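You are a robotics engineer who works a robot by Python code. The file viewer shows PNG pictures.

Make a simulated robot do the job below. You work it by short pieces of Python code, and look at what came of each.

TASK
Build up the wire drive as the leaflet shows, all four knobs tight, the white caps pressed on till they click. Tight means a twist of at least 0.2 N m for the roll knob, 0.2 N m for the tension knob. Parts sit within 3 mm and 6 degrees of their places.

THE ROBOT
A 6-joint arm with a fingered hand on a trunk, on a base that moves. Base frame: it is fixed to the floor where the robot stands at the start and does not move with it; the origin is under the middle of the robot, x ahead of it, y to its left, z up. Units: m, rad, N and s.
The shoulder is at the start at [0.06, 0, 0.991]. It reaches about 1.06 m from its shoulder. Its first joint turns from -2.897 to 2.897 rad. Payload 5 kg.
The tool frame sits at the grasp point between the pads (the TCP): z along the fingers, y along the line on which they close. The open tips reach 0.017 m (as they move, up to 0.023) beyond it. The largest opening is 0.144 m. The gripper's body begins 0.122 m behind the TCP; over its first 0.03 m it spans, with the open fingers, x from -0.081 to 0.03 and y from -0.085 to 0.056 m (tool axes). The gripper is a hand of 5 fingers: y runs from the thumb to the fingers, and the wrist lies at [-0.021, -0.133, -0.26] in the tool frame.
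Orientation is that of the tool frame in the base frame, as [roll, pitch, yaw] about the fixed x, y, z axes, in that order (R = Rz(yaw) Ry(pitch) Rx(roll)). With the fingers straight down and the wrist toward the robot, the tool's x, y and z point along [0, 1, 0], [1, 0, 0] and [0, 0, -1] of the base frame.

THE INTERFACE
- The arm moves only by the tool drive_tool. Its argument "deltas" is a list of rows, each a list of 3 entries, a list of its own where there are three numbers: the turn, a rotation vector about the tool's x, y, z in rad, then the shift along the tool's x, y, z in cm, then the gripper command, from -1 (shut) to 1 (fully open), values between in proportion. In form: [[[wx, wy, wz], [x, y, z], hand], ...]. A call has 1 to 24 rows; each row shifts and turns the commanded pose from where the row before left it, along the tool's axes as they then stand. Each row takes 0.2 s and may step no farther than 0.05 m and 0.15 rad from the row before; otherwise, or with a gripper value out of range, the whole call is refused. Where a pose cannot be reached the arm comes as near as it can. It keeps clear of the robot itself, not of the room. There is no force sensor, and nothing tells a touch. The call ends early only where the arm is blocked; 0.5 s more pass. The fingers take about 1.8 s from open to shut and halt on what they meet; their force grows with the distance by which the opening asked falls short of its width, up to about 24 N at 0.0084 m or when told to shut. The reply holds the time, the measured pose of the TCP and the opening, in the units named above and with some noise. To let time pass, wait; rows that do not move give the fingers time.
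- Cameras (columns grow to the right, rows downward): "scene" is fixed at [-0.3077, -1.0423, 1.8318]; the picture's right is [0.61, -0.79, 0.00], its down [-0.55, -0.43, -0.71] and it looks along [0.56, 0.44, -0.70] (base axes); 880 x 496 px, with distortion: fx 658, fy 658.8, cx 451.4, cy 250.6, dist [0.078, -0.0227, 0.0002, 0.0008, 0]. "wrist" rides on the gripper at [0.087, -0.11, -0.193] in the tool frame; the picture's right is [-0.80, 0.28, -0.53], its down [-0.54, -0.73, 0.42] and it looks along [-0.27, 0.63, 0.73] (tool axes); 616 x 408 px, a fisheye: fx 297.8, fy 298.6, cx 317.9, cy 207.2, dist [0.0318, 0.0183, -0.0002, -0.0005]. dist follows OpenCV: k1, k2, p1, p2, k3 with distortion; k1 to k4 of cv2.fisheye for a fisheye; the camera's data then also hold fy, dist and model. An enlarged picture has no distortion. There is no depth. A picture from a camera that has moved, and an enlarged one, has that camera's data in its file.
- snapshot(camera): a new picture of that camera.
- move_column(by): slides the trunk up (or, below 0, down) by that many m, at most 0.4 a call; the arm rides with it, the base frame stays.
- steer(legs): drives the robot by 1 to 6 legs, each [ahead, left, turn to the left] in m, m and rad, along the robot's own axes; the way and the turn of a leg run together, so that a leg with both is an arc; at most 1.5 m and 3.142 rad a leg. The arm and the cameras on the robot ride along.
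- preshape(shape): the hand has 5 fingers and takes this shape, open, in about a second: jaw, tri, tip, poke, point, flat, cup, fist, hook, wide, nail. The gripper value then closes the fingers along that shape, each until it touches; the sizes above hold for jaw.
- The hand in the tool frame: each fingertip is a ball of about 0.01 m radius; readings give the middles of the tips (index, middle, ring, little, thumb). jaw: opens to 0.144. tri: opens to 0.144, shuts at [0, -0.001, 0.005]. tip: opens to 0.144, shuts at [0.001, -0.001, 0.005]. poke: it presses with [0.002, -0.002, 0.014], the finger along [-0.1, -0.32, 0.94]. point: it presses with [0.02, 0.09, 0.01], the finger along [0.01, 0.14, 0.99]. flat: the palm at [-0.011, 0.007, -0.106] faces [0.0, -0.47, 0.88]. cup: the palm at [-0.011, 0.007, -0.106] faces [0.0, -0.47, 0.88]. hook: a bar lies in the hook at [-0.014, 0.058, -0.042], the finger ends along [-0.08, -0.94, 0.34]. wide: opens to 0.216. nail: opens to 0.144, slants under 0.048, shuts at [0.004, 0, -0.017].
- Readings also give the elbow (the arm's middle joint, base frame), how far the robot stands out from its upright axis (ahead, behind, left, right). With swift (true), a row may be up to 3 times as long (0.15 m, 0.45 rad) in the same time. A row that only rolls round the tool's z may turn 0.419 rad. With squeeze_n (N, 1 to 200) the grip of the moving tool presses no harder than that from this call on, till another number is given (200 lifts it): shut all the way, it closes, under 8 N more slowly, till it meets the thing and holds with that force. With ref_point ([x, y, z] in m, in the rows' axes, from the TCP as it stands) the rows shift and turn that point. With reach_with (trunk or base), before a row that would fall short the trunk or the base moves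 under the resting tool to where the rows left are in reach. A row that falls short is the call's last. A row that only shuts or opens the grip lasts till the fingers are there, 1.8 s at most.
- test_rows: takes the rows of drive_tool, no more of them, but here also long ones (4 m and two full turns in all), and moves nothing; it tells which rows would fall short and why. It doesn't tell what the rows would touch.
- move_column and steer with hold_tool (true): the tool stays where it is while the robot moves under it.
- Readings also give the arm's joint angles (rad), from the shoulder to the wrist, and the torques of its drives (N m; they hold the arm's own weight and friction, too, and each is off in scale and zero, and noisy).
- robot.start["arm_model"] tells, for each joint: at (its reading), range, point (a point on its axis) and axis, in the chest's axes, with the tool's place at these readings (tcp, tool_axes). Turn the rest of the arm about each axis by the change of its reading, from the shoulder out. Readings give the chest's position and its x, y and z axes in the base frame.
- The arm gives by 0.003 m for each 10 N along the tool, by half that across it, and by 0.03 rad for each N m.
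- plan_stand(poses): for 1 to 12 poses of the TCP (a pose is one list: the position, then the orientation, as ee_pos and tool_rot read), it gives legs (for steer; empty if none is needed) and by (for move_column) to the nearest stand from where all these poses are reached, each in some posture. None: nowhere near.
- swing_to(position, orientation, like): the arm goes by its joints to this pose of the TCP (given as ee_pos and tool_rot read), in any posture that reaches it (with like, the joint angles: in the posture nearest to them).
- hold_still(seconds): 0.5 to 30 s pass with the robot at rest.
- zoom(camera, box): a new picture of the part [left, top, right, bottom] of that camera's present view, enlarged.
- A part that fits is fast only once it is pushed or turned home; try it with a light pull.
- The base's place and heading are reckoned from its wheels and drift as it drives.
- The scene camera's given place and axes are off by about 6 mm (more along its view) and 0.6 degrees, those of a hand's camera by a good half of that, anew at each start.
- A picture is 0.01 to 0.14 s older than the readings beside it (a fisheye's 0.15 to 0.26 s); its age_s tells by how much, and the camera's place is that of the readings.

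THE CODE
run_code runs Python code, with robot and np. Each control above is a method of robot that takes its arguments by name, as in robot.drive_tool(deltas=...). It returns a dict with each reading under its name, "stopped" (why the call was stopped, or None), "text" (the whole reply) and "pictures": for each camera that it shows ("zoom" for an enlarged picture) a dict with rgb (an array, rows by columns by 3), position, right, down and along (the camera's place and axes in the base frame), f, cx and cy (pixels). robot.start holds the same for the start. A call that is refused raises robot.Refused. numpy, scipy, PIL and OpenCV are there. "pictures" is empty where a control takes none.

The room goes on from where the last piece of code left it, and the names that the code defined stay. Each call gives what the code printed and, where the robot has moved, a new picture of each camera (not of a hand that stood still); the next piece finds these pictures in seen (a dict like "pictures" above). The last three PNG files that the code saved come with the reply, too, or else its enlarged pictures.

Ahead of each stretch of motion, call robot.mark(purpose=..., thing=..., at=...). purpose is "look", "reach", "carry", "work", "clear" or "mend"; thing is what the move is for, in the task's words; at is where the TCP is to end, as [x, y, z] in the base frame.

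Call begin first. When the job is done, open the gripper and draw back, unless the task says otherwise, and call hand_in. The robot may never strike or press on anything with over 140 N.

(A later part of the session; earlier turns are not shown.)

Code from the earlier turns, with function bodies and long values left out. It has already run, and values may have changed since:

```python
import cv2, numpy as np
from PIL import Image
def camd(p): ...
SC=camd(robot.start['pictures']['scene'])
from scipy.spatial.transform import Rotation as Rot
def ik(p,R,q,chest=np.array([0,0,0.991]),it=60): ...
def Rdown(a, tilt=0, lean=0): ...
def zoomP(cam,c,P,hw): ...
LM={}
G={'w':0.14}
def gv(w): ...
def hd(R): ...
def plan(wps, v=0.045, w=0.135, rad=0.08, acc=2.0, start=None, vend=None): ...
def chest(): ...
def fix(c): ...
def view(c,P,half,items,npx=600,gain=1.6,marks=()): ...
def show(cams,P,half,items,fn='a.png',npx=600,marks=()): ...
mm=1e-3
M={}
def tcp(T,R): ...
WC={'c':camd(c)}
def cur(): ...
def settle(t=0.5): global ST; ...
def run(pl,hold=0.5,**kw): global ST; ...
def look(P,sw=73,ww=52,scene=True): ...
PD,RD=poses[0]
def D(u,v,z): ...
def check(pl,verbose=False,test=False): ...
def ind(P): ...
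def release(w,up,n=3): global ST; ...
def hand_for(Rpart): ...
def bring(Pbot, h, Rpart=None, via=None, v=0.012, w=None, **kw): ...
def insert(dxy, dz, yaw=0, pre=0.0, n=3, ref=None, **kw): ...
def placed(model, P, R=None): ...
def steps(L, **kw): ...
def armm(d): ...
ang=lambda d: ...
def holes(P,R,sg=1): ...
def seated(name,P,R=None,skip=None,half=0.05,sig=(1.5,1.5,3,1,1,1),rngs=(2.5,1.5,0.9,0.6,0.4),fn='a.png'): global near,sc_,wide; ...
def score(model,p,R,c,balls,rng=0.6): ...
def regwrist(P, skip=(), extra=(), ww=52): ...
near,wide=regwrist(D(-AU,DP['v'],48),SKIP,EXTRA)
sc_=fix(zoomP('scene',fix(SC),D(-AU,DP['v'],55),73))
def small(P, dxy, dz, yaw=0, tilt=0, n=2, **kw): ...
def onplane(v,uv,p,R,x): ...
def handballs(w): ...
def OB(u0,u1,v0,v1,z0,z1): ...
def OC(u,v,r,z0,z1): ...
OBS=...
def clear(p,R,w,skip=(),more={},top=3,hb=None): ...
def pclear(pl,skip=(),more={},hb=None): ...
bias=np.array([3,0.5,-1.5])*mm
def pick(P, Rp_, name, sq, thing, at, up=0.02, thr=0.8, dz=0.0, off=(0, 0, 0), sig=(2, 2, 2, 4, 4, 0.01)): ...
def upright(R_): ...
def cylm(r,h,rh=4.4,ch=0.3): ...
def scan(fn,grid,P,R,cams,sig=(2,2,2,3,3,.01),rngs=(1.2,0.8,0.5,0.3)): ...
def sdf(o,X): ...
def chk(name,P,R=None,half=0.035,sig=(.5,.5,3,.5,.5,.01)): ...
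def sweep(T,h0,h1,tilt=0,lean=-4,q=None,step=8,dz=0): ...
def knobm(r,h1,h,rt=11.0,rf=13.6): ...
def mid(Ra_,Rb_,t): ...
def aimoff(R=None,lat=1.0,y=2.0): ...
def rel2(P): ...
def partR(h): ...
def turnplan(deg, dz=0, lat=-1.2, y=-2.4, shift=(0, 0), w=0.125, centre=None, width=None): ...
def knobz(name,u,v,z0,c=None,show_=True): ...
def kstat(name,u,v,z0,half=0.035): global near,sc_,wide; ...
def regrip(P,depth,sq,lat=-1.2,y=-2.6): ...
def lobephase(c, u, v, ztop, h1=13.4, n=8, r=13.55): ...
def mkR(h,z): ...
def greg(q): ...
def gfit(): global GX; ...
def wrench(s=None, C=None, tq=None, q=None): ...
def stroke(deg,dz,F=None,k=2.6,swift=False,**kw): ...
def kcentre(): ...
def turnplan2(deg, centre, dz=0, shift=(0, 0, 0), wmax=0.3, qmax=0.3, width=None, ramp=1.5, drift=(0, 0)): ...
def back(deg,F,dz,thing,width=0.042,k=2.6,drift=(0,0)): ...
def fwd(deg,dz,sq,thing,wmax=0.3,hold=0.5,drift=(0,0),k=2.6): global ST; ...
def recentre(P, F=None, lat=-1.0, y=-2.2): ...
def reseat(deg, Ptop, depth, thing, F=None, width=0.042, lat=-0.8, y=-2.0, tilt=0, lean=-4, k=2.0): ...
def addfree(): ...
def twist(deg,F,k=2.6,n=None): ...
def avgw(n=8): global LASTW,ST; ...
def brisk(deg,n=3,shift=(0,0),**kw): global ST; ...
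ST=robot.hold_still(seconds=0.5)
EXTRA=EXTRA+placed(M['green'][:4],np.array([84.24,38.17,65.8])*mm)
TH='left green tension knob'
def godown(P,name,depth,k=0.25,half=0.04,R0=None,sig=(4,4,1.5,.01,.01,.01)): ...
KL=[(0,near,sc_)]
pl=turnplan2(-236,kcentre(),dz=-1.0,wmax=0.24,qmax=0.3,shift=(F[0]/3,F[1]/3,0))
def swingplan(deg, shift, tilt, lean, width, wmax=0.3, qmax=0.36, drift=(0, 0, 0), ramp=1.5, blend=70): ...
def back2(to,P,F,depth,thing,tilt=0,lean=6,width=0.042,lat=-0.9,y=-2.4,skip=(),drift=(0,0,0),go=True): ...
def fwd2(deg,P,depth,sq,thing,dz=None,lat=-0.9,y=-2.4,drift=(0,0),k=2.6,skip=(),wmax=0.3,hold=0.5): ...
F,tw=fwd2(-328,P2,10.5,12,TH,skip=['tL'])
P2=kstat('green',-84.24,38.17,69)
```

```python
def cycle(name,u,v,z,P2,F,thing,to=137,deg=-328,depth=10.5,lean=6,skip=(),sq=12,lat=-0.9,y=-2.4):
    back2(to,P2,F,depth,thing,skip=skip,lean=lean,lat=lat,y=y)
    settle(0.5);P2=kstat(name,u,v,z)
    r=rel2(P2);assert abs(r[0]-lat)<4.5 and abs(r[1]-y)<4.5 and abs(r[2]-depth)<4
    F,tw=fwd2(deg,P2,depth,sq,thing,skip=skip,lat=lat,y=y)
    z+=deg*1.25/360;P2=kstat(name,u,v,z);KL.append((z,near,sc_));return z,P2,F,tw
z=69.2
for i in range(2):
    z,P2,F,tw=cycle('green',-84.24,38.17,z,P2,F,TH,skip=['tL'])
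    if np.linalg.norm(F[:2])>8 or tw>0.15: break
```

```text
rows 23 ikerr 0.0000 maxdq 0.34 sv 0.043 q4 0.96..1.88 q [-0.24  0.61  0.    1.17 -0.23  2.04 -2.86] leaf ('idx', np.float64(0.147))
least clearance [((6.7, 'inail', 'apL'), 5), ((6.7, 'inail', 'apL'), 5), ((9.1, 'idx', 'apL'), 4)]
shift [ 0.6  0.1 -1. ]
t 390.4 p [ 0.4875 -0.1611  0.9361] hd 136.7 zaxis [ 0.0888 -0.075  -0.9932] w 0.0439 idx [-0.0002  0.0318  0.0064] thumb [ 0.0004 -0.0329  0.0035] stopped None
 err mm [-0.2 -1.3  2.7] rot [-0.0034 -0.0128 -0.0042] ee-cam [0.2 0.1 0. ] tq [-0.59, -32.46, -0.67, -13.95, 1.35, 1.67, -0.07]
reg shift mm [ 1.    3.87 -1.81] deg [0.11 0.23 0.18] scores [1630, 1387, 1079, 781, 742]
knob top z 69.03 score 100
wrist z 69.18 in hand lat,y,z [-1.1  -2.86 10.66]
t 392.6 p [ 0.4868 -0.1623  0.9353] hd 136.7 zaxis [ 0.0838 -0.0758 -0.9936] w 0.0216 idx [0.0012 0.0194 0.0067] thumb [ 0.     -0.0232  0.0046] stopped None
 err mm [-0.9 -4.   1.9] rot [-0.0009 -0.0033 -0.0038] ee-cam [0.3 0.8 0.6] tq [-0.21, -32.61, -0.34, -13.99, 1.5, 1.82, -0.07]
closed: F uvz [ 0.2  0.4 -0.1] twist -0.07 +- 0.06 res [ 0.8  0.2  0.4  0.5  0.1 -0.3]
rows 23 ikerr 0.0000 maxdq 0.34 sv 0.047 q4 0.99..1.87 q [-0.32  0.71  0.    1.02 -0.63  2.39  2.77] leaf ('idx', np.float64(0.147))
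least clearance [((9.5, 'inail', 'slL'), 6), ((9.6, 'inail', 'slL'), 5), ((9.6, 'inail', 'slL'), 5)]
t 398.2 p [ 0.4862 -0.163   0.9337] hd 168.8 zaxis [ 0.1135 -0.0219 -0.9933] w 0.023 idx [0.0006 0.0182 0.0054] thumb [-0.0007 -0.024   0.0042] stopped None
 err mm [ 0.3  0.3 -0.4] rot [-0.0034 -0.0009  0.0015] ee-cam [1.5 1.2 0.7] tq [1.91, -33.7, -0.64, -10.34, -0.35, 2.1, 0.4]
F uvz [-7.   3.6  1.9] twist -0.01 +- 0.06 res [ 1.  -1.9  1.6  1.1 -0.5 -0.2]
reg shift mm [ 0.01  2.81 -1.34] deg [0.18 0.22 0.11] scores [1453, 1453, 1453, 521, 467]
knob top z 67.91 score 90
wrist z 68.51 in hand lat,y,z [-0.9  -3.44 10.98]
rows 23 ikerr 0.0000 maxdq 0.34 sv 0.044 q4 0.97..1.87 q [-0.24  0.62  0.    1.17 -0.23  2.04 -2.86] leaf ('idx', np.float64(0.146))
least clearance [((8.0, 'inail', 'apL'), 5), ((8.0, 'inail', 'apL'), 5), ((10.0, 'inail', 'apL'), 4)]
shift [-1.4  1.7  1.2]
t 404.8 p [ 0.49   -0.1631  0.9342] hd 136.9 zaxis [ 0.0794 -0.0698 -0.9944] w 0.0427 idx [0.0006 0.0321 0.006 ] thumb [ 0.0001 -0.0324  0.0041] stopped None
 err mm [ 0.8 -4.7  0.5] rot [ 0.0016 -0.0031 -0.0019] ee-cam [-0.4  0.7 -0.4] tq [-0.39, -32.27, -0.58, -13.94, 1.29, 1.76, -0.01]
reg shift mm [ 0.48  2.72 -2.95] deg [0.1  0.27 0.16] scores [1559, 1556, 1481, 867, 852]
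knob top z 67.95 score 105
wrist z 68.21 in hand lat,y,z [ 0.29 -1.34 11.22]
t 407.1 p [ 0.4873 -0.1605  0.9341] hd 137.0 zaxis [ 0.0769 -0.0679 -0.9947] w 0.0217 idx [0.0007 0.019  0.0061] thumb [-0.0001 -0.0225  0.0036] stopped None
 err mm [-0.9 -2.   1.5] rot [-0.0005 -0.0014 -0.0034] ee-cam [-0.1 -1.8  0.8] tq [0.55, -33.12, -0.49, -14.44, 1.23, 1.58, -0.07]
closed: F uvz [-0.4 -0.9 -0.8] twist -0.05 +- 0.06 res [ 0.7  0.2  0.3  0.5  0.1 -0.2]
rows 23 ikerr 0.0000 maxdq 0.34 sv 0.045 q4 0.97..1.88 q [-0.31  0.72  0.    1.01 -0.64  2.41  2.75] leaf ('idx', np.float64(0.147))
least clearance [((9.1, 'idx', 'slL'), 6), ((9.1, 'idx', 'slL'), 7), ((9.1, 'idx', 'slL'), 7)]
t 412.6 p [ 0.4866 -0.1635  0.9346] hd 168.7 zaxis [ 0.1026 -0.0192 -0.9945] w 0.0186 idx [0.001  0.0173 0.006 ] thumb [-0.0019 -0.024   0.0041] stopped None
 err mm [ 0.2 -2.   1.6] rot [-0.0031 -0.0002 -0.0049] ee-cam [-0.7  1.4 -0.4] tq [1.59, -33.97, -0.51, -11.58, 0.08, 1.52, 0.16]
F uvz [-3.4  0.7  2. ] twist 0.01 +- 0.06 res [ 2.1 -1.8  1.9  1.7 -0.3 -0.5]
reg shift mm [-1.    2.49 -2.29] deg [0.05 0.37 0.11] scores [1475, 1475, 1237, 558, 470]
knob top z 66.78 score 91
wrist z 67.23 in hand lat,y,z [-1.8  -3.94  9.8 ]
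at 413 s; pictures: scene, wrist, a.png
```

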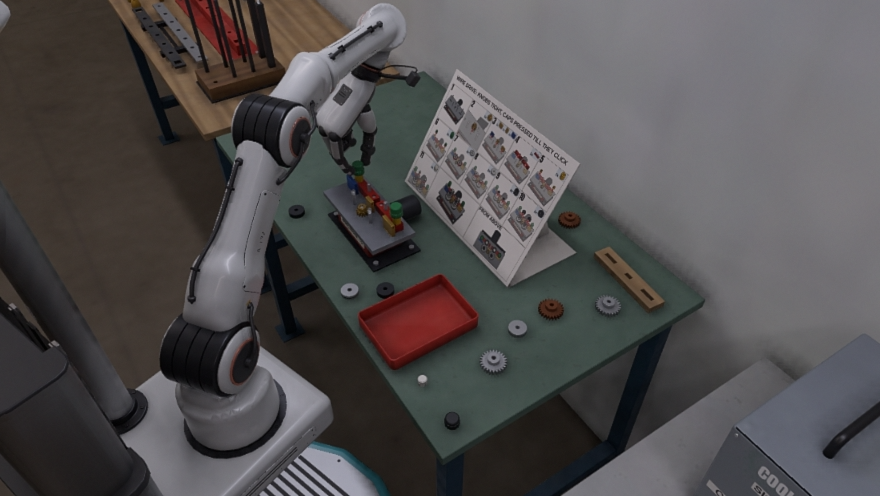

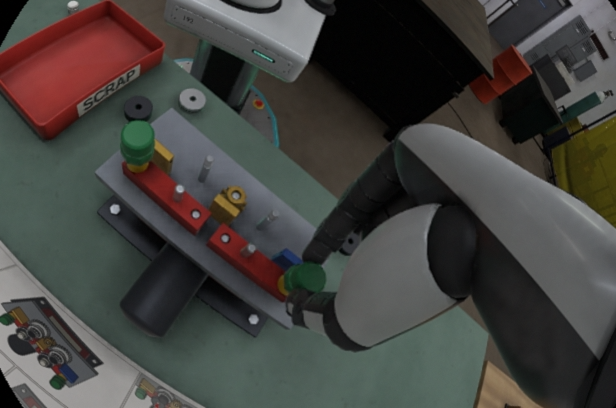

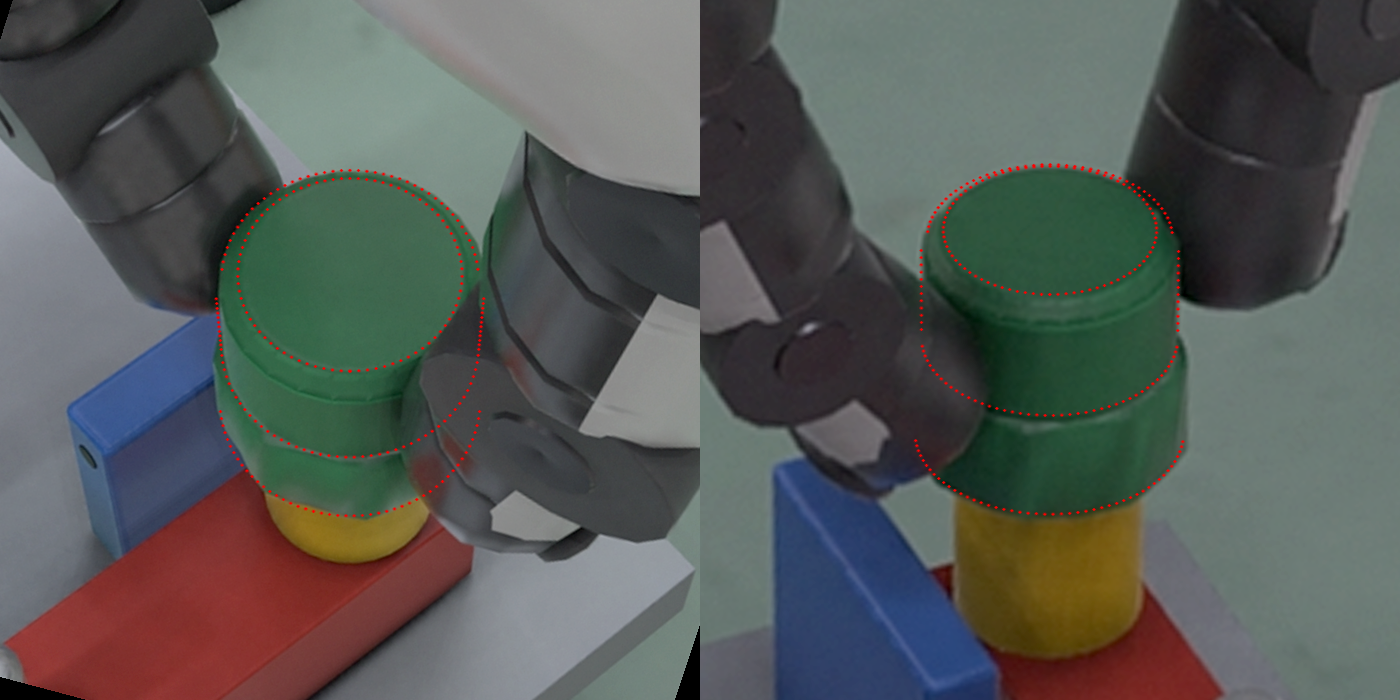

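```python
z,P2,F,tw=cycle('green',-84.24,38.17,67.0,P2,F,TH,skip=['tL'],depth=10)
```

```text
rows 23 ikerr 0.0000 maxdq 0.35 sv 0.042 q4 0.96..1.88 q [-0.24  0.61  0.    1.18 -0.23  2.03 -2.86] leaf ('idx', np.float64(0.147))
least clearance [((6.9, 'inail', 'apL'), 5), ((7.0, 'inail', 'apL'), 5), ((9.3, 'idx', 'apL'), 4)]
shift [-1.7  1.5  0.6]
t 419.3 p [ 0.4905 -0.1604  0.9341] hd 137.3 zaxis [ 0.0926 -0.0715 -0.9931] w 0.0415 idx [0.0002 0.0324 0.0057] thumb [-0.0005 -0.0337  0.0043] stopped None
 err mm [ 2.  -1.4  1.2] rot [-0.0007 -0.0158  0.0057] ee-cam [ 0.3 -1.1 -0.7] tq [-0.22, -33.36, -0.85, -13.55, 1.31, 1.64, 0.02]
reg shift mm [-0.51  2.6  -1.87] deg [0.14 0.28 0.28] scores [1588, 1580, 1549, 794, 548]
knob top z 66.84 score 104
wrist z 66.93 in hand lat,y,z [ 0.2  -2.12 10.47]
t 421.4 p [ 0.4875 -0.1613  0.9329] hd 136.9 zaxis [ 0.0857 -0.0746 -0.9935] w 0.0173 idx [0.0006 0.0191 0.0053] thumb [ 0.0001 -0.0225  0.0052] stopped None
 err mm [-0.6 -2.9  1.1] rot [-0.0016 -0.0033 -0.0053] ee-cam [ 0.6 -0.5  0.8] tq [0.55, -33.62, -0.63, -13.78, 1.25, 1.62, -0.07]
closed: F uvz [-0.6 -0.4 -0.4] twist -0.07 +- 0.06 res [ 1.3 -1.1  1.6  1.1 -0.1 -0.4]
rows 23 ikerr 0.0000 maxdq 0.34 sv 0.048 q4 0.99..1.87 q [-0.31  0.71  0.    1.03 -0.63  2.38  2.77] leaf ('idx', np.float64(0.145))
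least clearance [((7.7, 'idx', 'slL'), 6), ((7.7, 'idx', 'slL'), 7), ((7.8, 'idx', 'slL'), 5)]
t 427.0 p [ 0.4875 -0.1621  0.9328] hd 169.4 zaxis [ 0.1106 -0.0147 -0.9938] w 0.0165 idx [0.0006 0.0191 0.0053] thumb [-0.002  -0.0224  0.0047] stopped None
 err mm [0.8 0.2 1. ] rot [0.001  0.0031 0.0087] ee-cam [-0.3  0.9  0.4] tq [0.91, -34.15, -0.75, -12.99, 0.47, 1.3, 0.14]
F uvz [-0.1 -1.3  1.6] twist 0.21 +- 0.06 res [ 1.1 -1.2  1.2  0.9 -0.3 -0.2]
reg shift mm [ 0.43  2.38 -1.43] deg [0.41 0.33 0.17] scores [1473, 1473, 1472, 849, 485]
knob top z 65.82 score 90
wrist z 66.01 in hand lat,y,z [-0.07 -1.87  9.55]
at 427 s; pictures: scene, wrist, a.png
```

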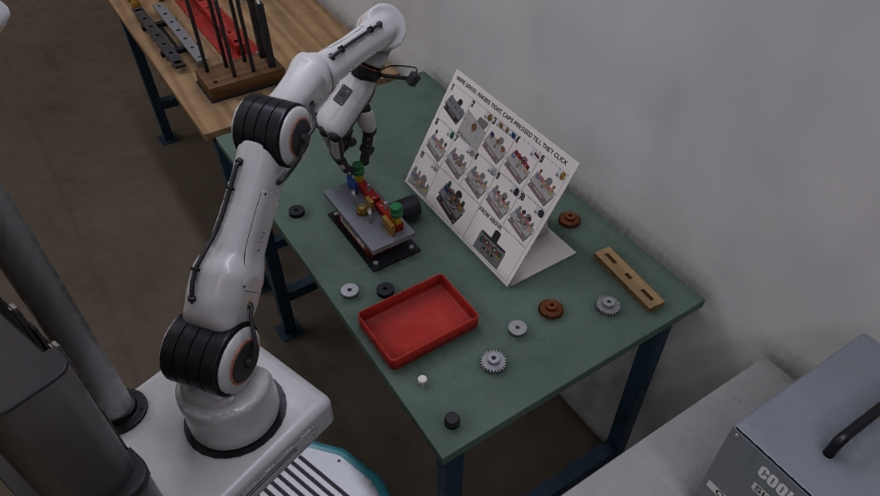

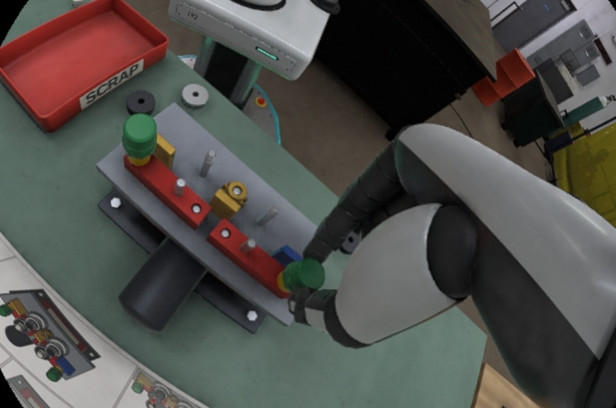

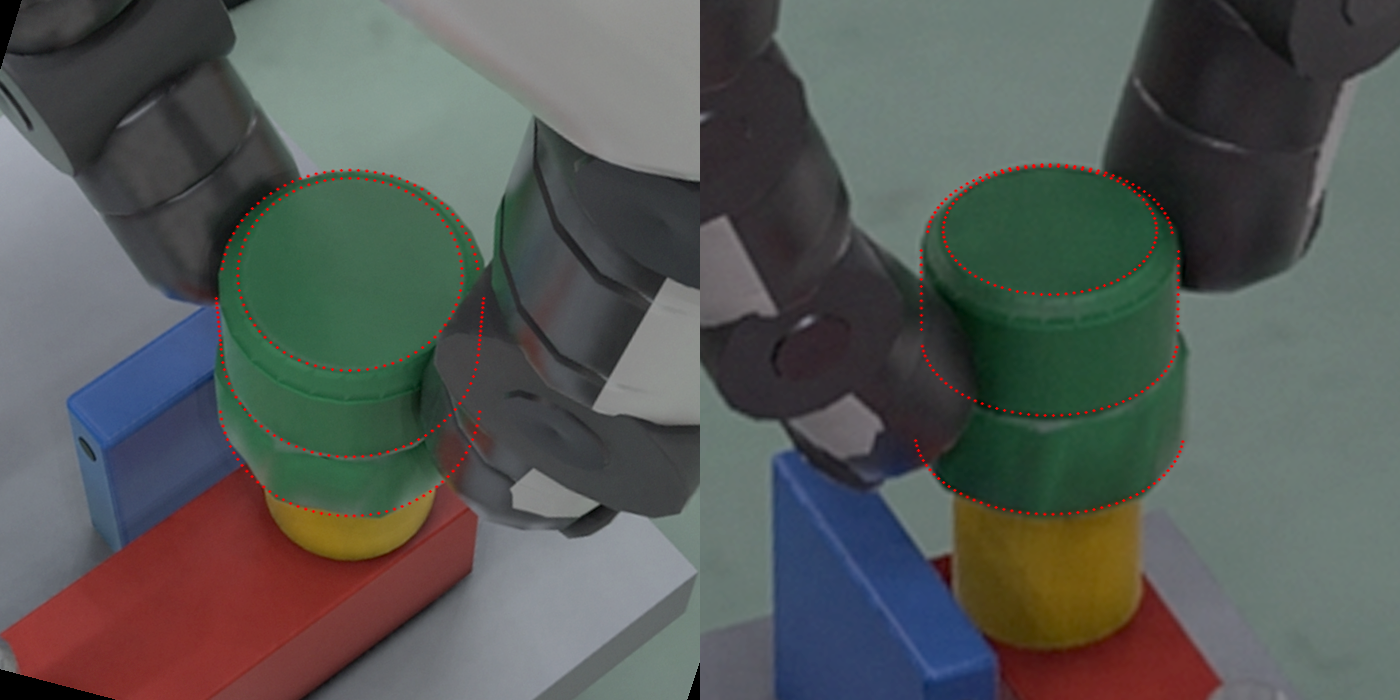

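```python
def toflutes(to,P,F,depth,thing,width=0.039,lat=-1.2,y=-2.0,skip=(),blend=120,lean=-4,tilt=0):
    h=hd(cur()[1]);deg=(to-h)%360;r=rel2(P)
    sh=RD.T@aimoff(cur()[1],r[0]-lat,r[1]-y)/mm+np.r_[F[:2]/5.5,F[2]/2.5]
    pl=swingplan(deg,sh,tilt,lean,width,drift=(0,0,r[2]-depth),blend=blend,wmax=0.26);ok=check(pl);pclear(pl,skip=skip);assert ok
    robot.mark(purpose='reach',thing=thing,at=list(pl['P'][-1]));release(width,0);run(pl,swift=True)
toflutes(-55,P2,F,18,TH,skip=['tL','slL'])
addfree();P2=kstat('green',-84.24,38.17,65.9);KL.append(('seat',near,sc_))
```

```text
rows 11 ikerr 0.0000 maxdq 0.34 sv 0.029 q4 0.91..1.69 q [-0.64  0.32  0.    1.69 -1.19  1.49  1.46] leaf ('cam', np.float64(0.148))
least clearance [((4.8, 'tnail', 'gL'), 9), ((5.1, 'tnail', 'gL'), 10), ((5.2, 'tnail', 'gL'), 10)]
t 431.8 p [ 0.4913 -0.1658  0.9252] hd -55.5 zaxis [ 0.0475 -0.0595 -0.9971] w 0.0411 idx [-0.0003  0.0313  0.0049] thumb [ 0.0001 -0.0326  0.005 ] stopped None
 err mm [ 1.6 -2.7  1.4] rot [-0.0019 -0.0081 -0.0092] ee-cam [-0.9 -0.7 -0.3] tq [-0.03, -26.55, -0.38, -14.3, -2.5, -0.21, 0.02]
rms [0.16 0.44 0.23 0.05 0.04 0.03]
reg shift mm [ 1.48 -0.15 -0.24] deg [ 0.19 -0.15  0.21] scores [811, 810, 810, 736, 485]
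knob top z 65.29 score 35
wrist z 66.15 in hand lat,y,z [ 0.74 -4.42 16.26]
at 432 s; pictures: scene, wrist, a.png
```

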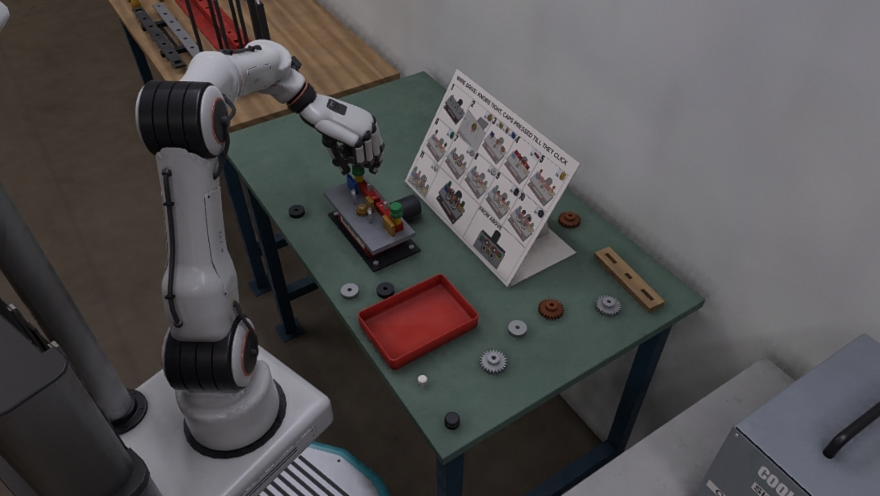

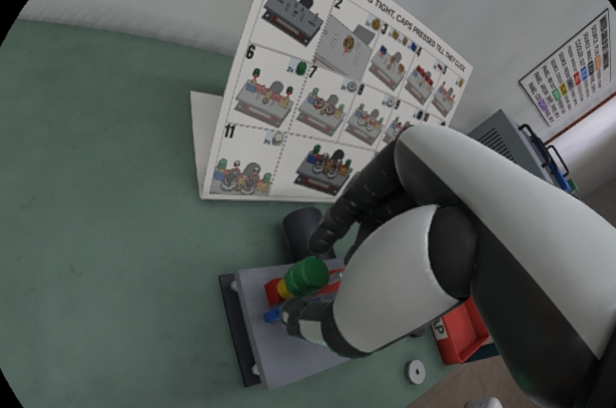

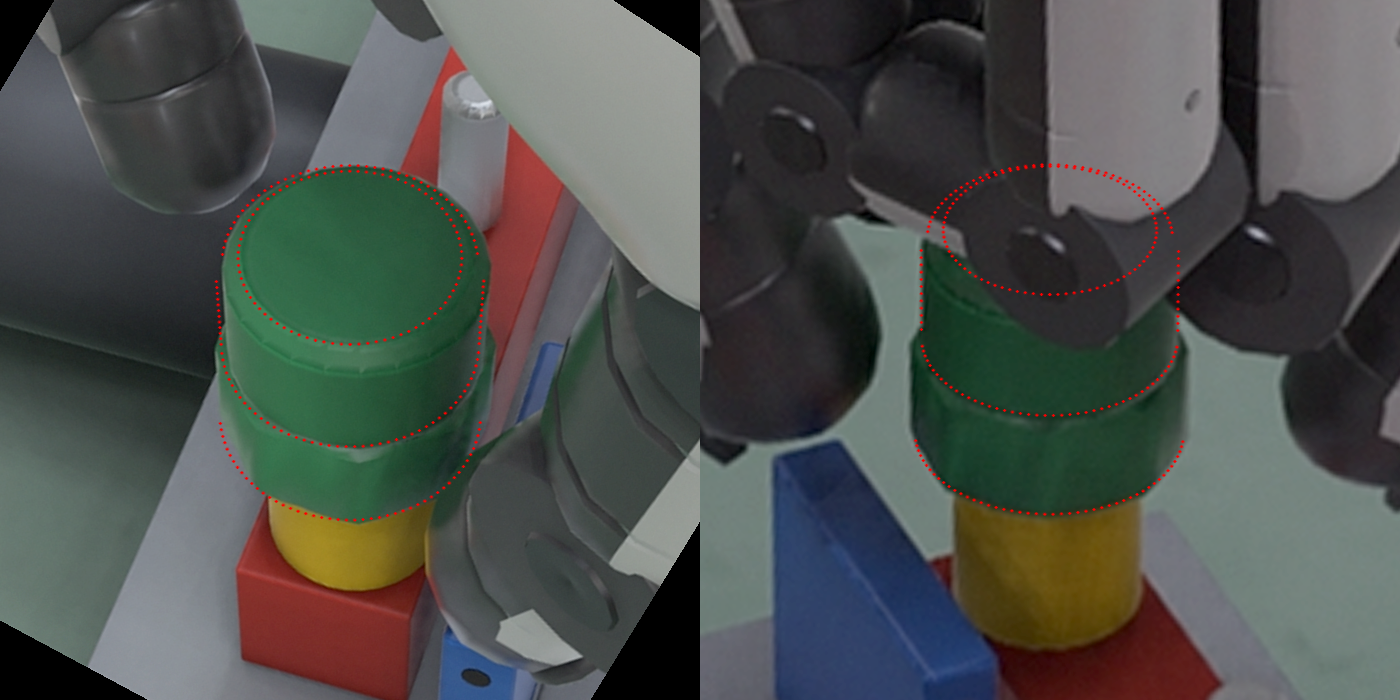

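```python
robot.mark(purpose='work',thing=TH,at=list(kcentre()))
regrip(P2,18,200,lat=-1.0,y=-2.0);F,_=wrench()
F,tw=brisk(-42,n=4,shift=tuple(F[:2]/4))
(F,tw),T=avgw(3);print(ST['fingertips'][0],ST['fingertips'][4]);WC['c']=camd(robot.snapshot(camera='wrist')['pictures']['wrist'])
P2=kstat('green',-84.24,38.17,65.9);KL.append(('t1',near,sc_))
Image.fromarray(np.hstack([view(k[2],D(-84.24,38.17,50),0.02,[],500) for k in KL[-3:]])).save('b.png')
```

```text
t 433.5 p [ 0.49   -0.1628  0.9227] hd -55.6 zaxis [ 0.0444 -0.0604 -0.9972] w 0.0232 idx [0.001  0.0188 0.0058] thumb [-0.0002 -0.0228  0.0036] stopped None
 err mm [-2.9  0.2 -0.6] rot [-0.0042  0.0057 -0.0052] ee-cam [-1.  -1.5  0.8] tq [-0.23, -26.97, -0.61, -14.47, -2.7, -0.41, 0.07]
F uvz [ 0.6 -0.7 -0.1] twist 0.00 +- 0.04 res [-0.8  0.1  1.  -0.7  0.1  0.3]
t 434.8 p [ 0.492  -0.1637  0.9227] hd -97.0 zaxis [-0.0015 -0.0762 -0.9971] w 0.0203 idx [0.0023 0.0176 0.005 ] thumb [-0.0074 -0.0209  0.0037] stopped None
 err mm [ 3.2 -1.1  0.1] rot [-0.0013 -0.0073  0.0116] ee-cam [-1.4  0.3  0.7] tq [-1.95, -32.82, -0.41, -13.33, -1.17, 1.02, 0.02]
F uvz [ 1.2  4.1 -1.6] twist 0.31 +- 0.05 res [-0.8  0.9  0.3 -0.7  0.2  0.2]
mean [ -1.    -33.137  -0.447 -13.887  -1.623  -0.037   0.183] sd [0.477 0.108 0.211 0.25  0.096 0.092 0.045]
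F uvz [ 2.8 -0.1  0.4] twist 0.25 +- 0.05 res [ 0.1 -1.   0.6  0.2 -0.3  0.1]
[0.0026, 0.018, 0.005] [-0.0015, -0.0208, 0.0043]
reg shift mm [ 1.59 -1.01 -2.15] deg [ 0.15  0.34 -0.05] scores [867, 867, 759, 749, 696]
knob top z 65.48 score 58
wrist z 65.22 in hand lat,y,z [-1.14 -2.02 18.77]
at 436 s; pictures: scene, wrist, a.png, b.png
```

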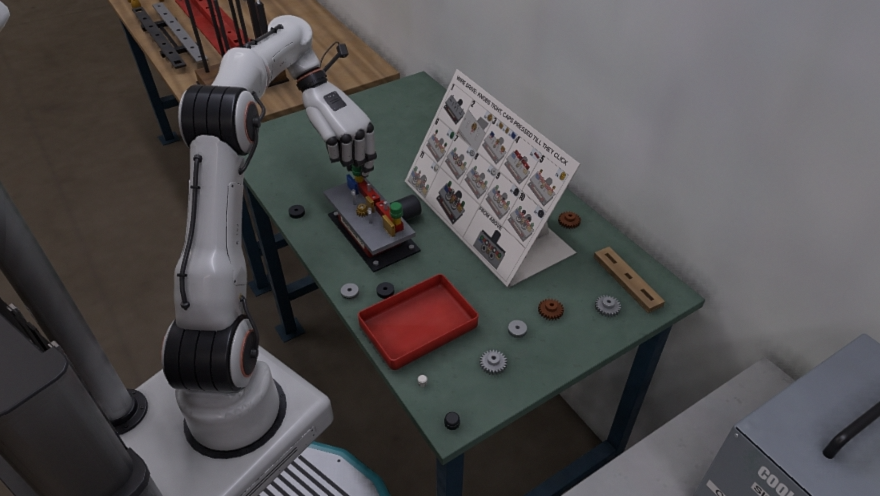

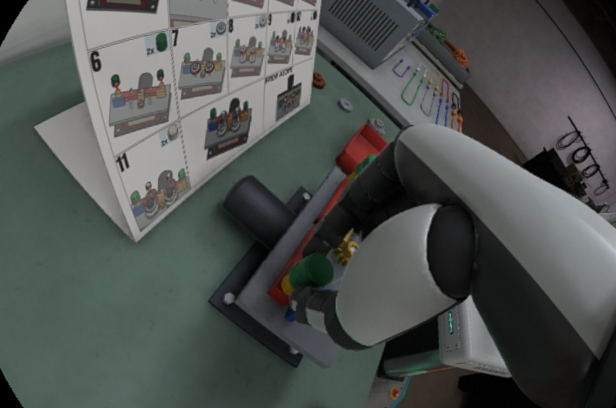

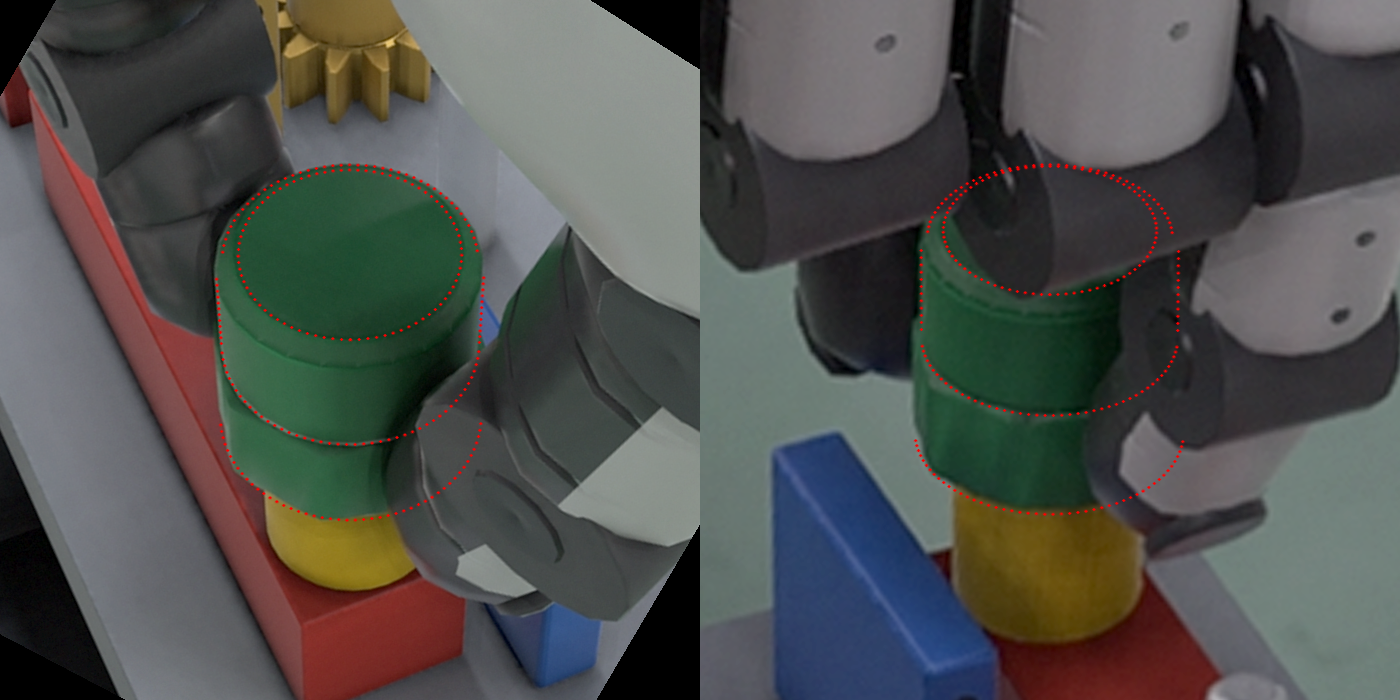

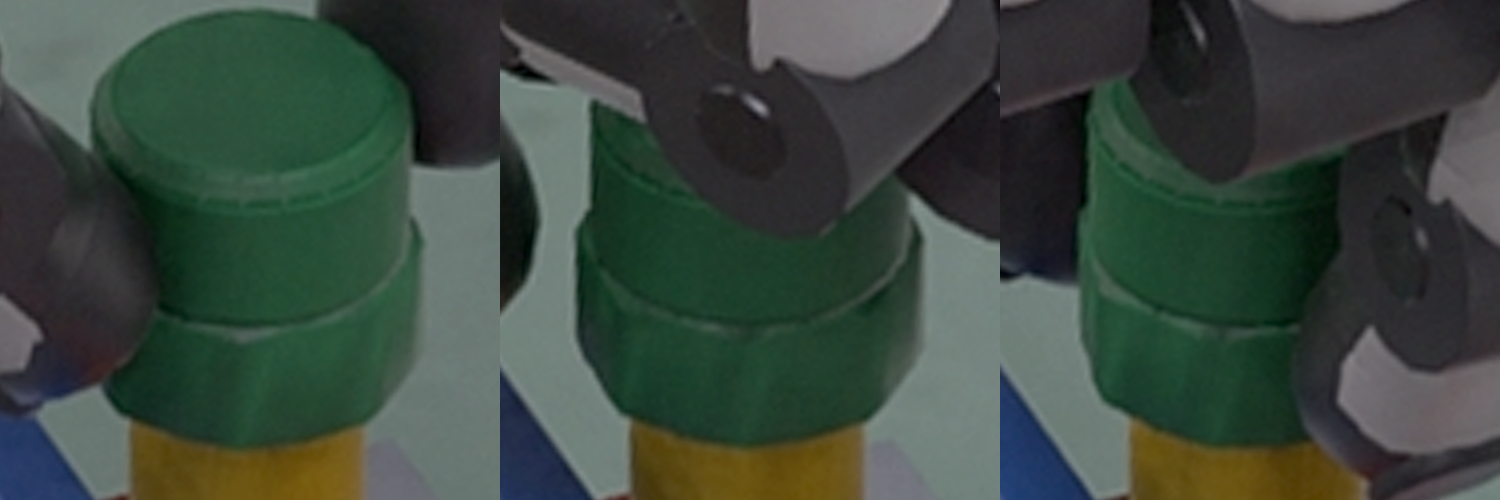

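```python
OBS['kL']=OC(-84.24,38.17,14,39,65.8)
EXTRA=[e for e in EXTRA if not (e[0]=='s' and e[2]==40*mm)]+placed(M['green'][:4],np.array([-84.24,38.17,65.8])*mm)
zs=fix(zoomP('scene',fix(SC),LM['gear2'],50));ZG2=zs
Image.fromarray(view(zs,LM['gear2']-[0,0,0.012],0.035,[],900)).save('a.png')
p,R=cur();Rg=Rdown(-80,0,-4);hov=tcp(LM['gear2']+[0,0,0.06],Rg)
w0=G['w'];G['w']=0.038
pl=plan([(p+[0,0,0.062],Rdown(-93,0,-2),None),(D(130,30,120),Rdown(-88,0,-4),None),(hov+[0.01,0.05,0.06],Rg,None),(hov,Rg,None)],rad=0.06,v=0.048)
G['w']=w0
ok=check(pl);pclear(pl,skip=['tL','slL'])
assert ok
robot.mark(purpose='clear',thing=TH,at=list(p+[0,0,0.06]));release(0.038,0)
TH='left grey gear';robot.mark(purpose='reach',thing=TH,at=list(LM['gear2']))
run(pl,hold=0)
ST=robot.preshape(shape='nail');G['w']=0.144;print(ST['fingertips'],ST['text'][:600])
```

```text
rows 15 ikerr 0.0000 maxdq 0.15 sv 0.070 q4 1.21..2.32 q [ 0.43 -0.12  0.    2.32 -1.16  0.85  1.41] leaf ('tip', np.float64(0.156))
least clearance [((3.0, 'thumb', 'kL'), 0), ((3.0, 'thumb', 'kL'), 0), ((3.9, 'thumb', 'kL'), 1)]
t 442.0 p [ 0.3145 -0.6602  0.8893] hd -80.3 zaxis [ 0.0173 -0.0697 -0.9974] w 0.0406 idx [-0.0001  0.0294  0.0055] thumb [ 0.0003 -0.0313  0.004 ] stopped None
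 err mm [-6.4  2.2  3.3] rot [-0.0009 -0.0055 -0.0049] ee-cam [0.1 0.5 1. ] tq [-0.33, -14.38, -0.45, -14.91, -1.95, -0.27, 0.02]
[[0.0007, 0.0793, 0.0048], [-0.0137, -0.0059, -0.0666], [-0.0358, -0.0105, -0.0794], [-0.0526, -0.0117, -0.0876], [0.0005, -0.0831, 0.003]] time_s: 442.9
ee_pos: [0.3145, -0.6597, 0.8903]
tool_rot: [3.069, -0.006, 0.168]
width: 0.1374
shape: nail
fingertips: [[0.0007, 0.0793, 0.0048], [-0.0137, -0.0059, -0.0666], [-0.0358, -0.0105, -0.0794], [-0.0526, -0.0117, -0.0876], [0.0005, -0.0831, 0.003]]
joint angles: [0.421, -0.145, 0.0, 2.335, -1.168, 0.866, 1.414]
joint torques: [0.19, -14.77, -0.42, -14.63, -1.78, -0.34, -0.09]
elbow: [-0.0572, -0.3695, 1.3472]
trunk travel left (down, up): [-0.4, 0.19]
robot x, y, heading: [-0.106, -0.3739, 0.004]
stands out: [0.501, 0.319, 0.319, 0.379]
chest position: [-0.1078, -0.3745, 0.9897]
ches
at 443 s; pictures: scene, wrist, a.png
```

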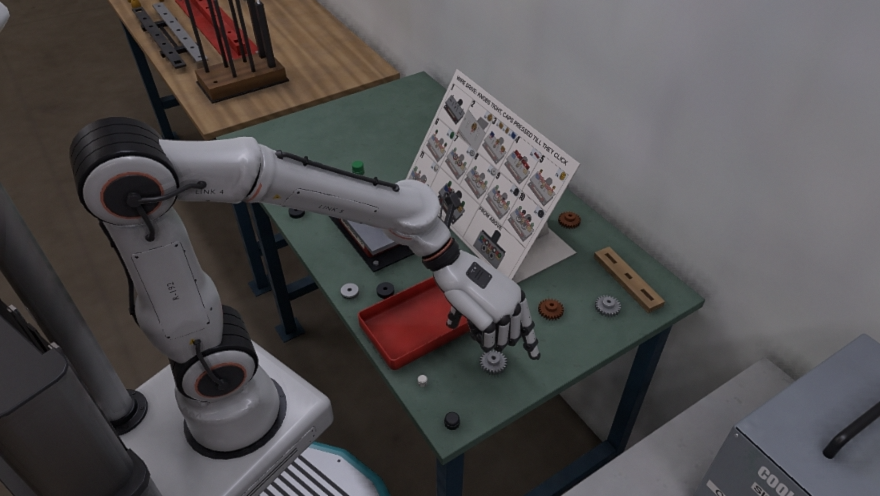

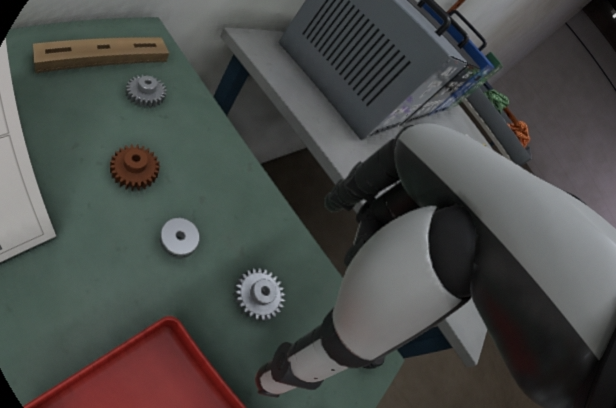

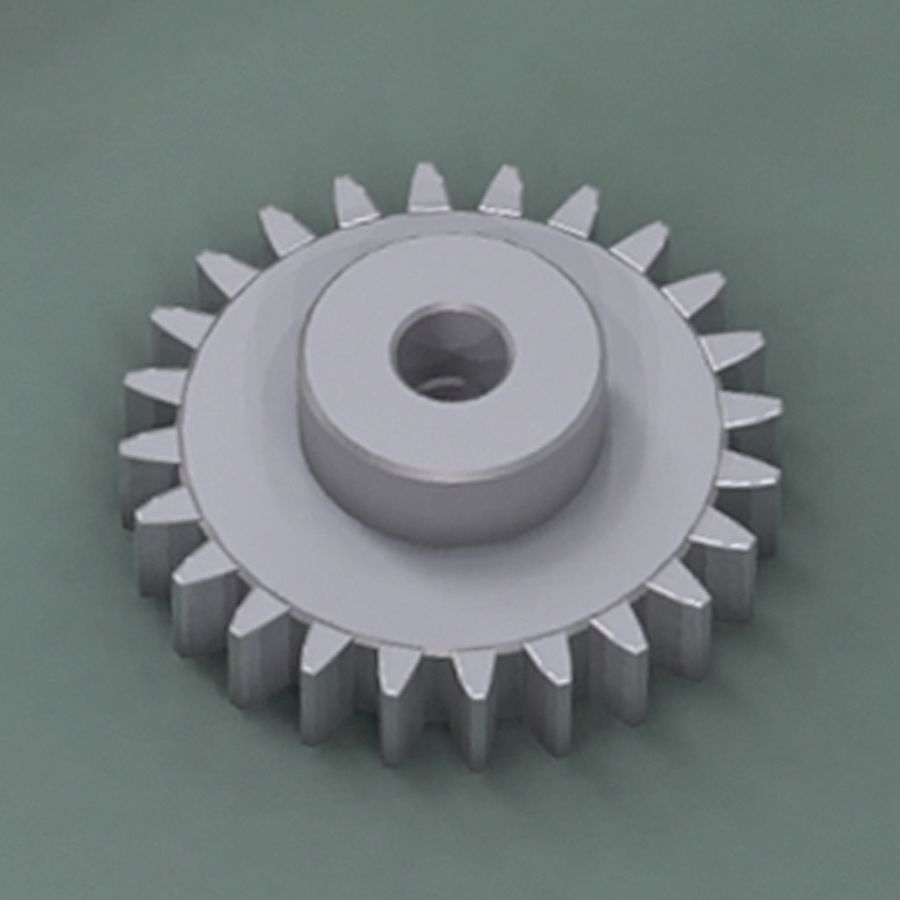

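```python
WC['c']=camd(robot.snapshot(camera='wrist')['pictures']['wrist'])
p,R=cur();tg=tcp(LM['gear2']+[0,0,0.028],Rg)-bias*[0.5,0,1]
pl=plan([(tg,Rg,0.034)],v=0.005,acc=1);print(len(pl['rows']))
for r in pl['rows']: r[2]=gv(0.034)
run(pl,hold=0.6);print(ST['fingertips'])
p,R=cur();Tn=p+R@np.array([0.003,0,-0.015])
cams=look(Tn,ww=70);show(cams,Tn,0.06,[],npx=800)
```

```text
8
t 448.4 p [ 0.3208 -0.6634  0.8528] hd -80.2 zaxis [ 0.0173 -0.0694 -0.9974] w 0.0356 idx [ 0.003   0.0267 -0.0159] thumb [ 0.0021 -0.029  -0.0179] stopped None
 err mm [ 1.4 -1.  -2.7] rot [-0.0006 -0.0054 -0.0034] ee-cam [-1.1  0.9  2. ] tq [0.03, -16.41, -0.82, -13.47, -1.76, -0.02, -0.01]
[[0.003, 0.0267, -0.0159], [-0.0113, -0.0049, -0.0668], [-0.0358, -0.0105, -0.0794], [-0.0526, -0.0117, -0.0876], [0.0021, -0.029, -0.0179]]
at 448 s; pictures: scene, wrist, a.png
```

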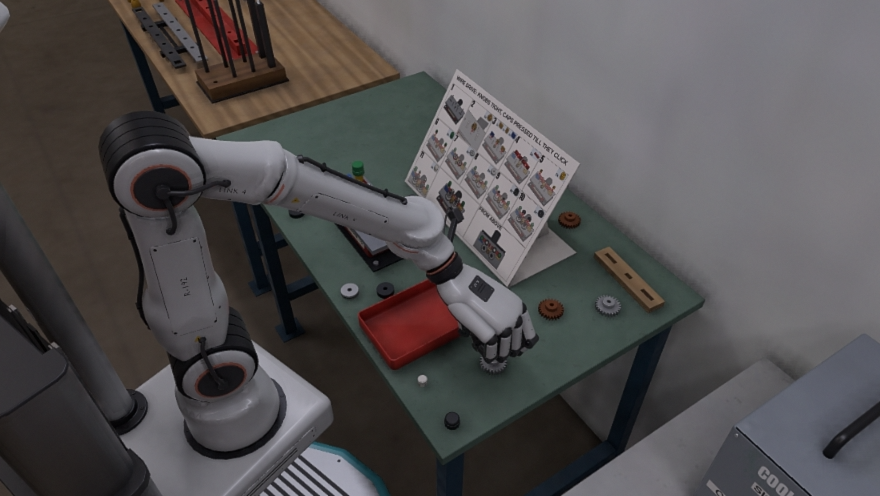

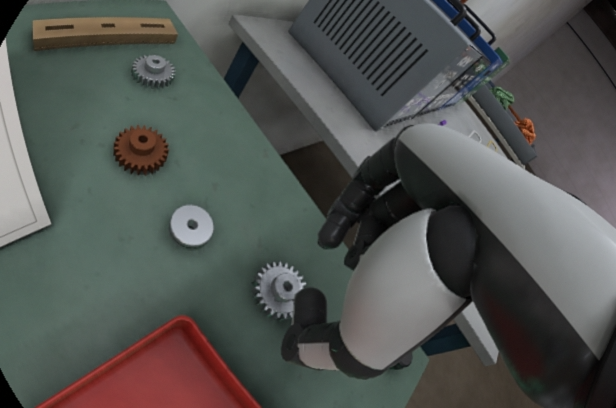

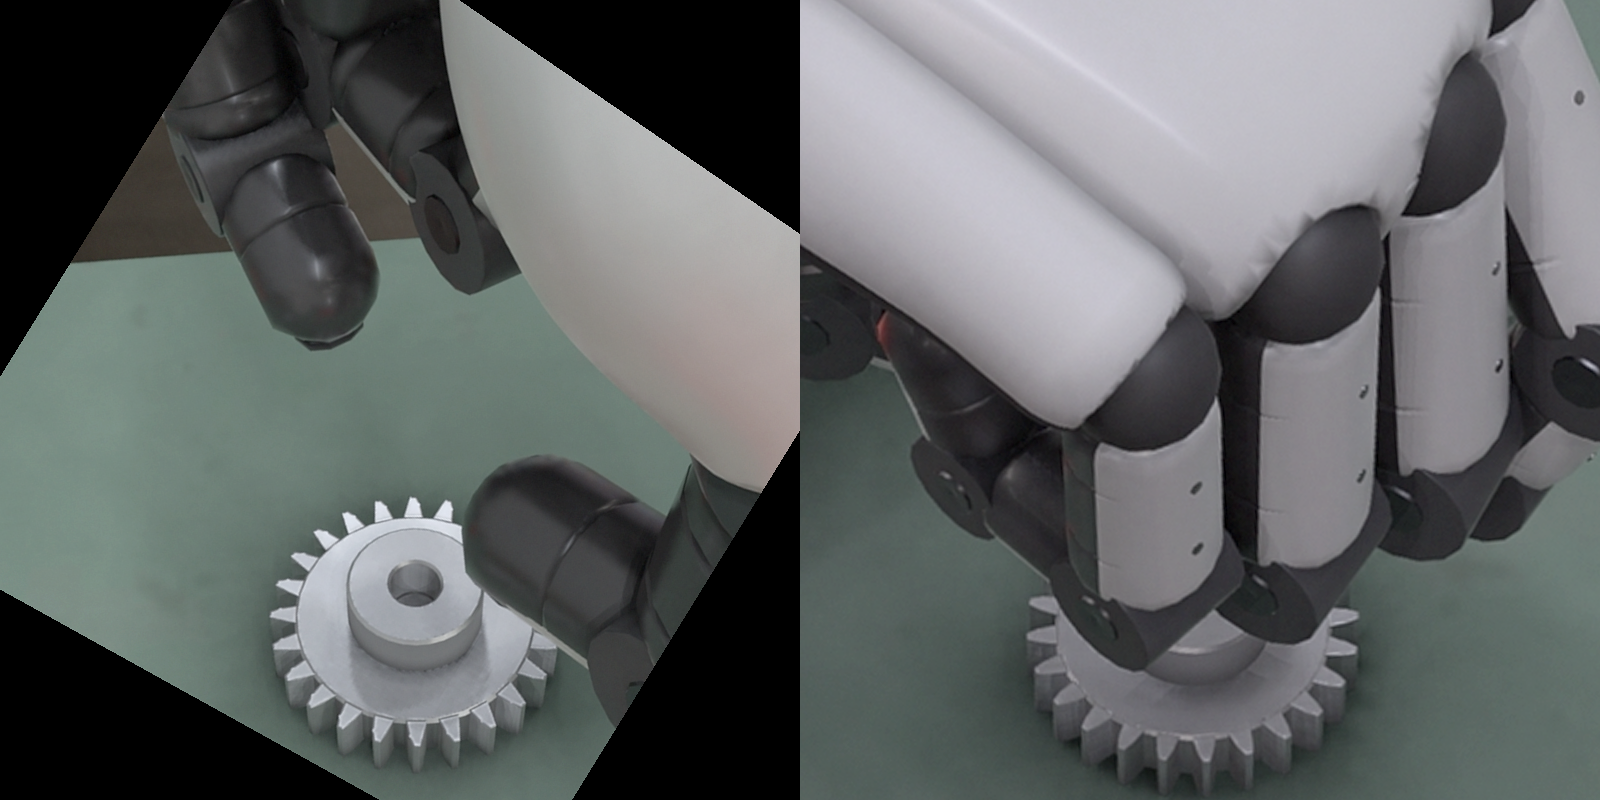

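```python
print(M['pinion'],len(M['pinionT']))
print(ST['text'])
from PIL import Image
w=robot.snapshot(camera='wrist')['pictures']['wrist'];s=robot.snapshot(camera='scene')['pictures']['scene']
Image.fromarray(w['rgb']).resize((1232,816),Image.LANCZOS).save('w.png');Image.fromarray(s['rgb']).resize((1320,744),Image.LANCZOS).save('s.png')
z=zoomP('wrist',fix(WC['c']),LM['gear2'],60);Image.fromarray(z['rgb']).save('z.png');print(z['rgb'].shape)
```

```text
[('c', 0.0045000000000000005, 0, 'all'), ('c', 0.0088, -0.0003, 'back'), ('s', 0.009000000000000001, -0.001, -0.009000000000000001), ('c', 0.009000000000000001, -0.01, 'front')] 76
time_s: 448.4
ee_pos: [0.3197, -0.6625, 0.8548]
tool_rot: [3.069, -0.006, 0.168]
width: 0.0356
shape: nail
fingertips: [[0.003, 0.0267, -0.0159], [-0.0113, -0.0049, -0.0668], [-0.0358, -0.0105, -0.0794], [-0.0526, -0.0117, -0.0876], [0.0021, -0.029, -0.0179]]
joint angles: [0.419, -0.059, 0.0, 2.356, -1.25, 0.799, 1.567]
joint torques: [0.03, -16.41, -0.82, -13.47, -1.76, -0.02, -0.01]
elbow: [-0.0323, -0.3824, 1.3467]
trunk travel left (down, up): [-0.4, 0.19]
robot x, y, heading: [-0.106, -0.3739, 0.004]
stands out: [0.508, 0.319, 0.319, 0.369]
chest position: [-0.1078, -0.3745, 0.9897]
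chest axes: [[1.0, 0.0027, -0.0004], [-0.0027, 1.0, 0.0001], [0.0004, -0.0001, 1.0]]
(616, 616, 3)
at 448 s; pictures: w.png, s.png, z.png
```

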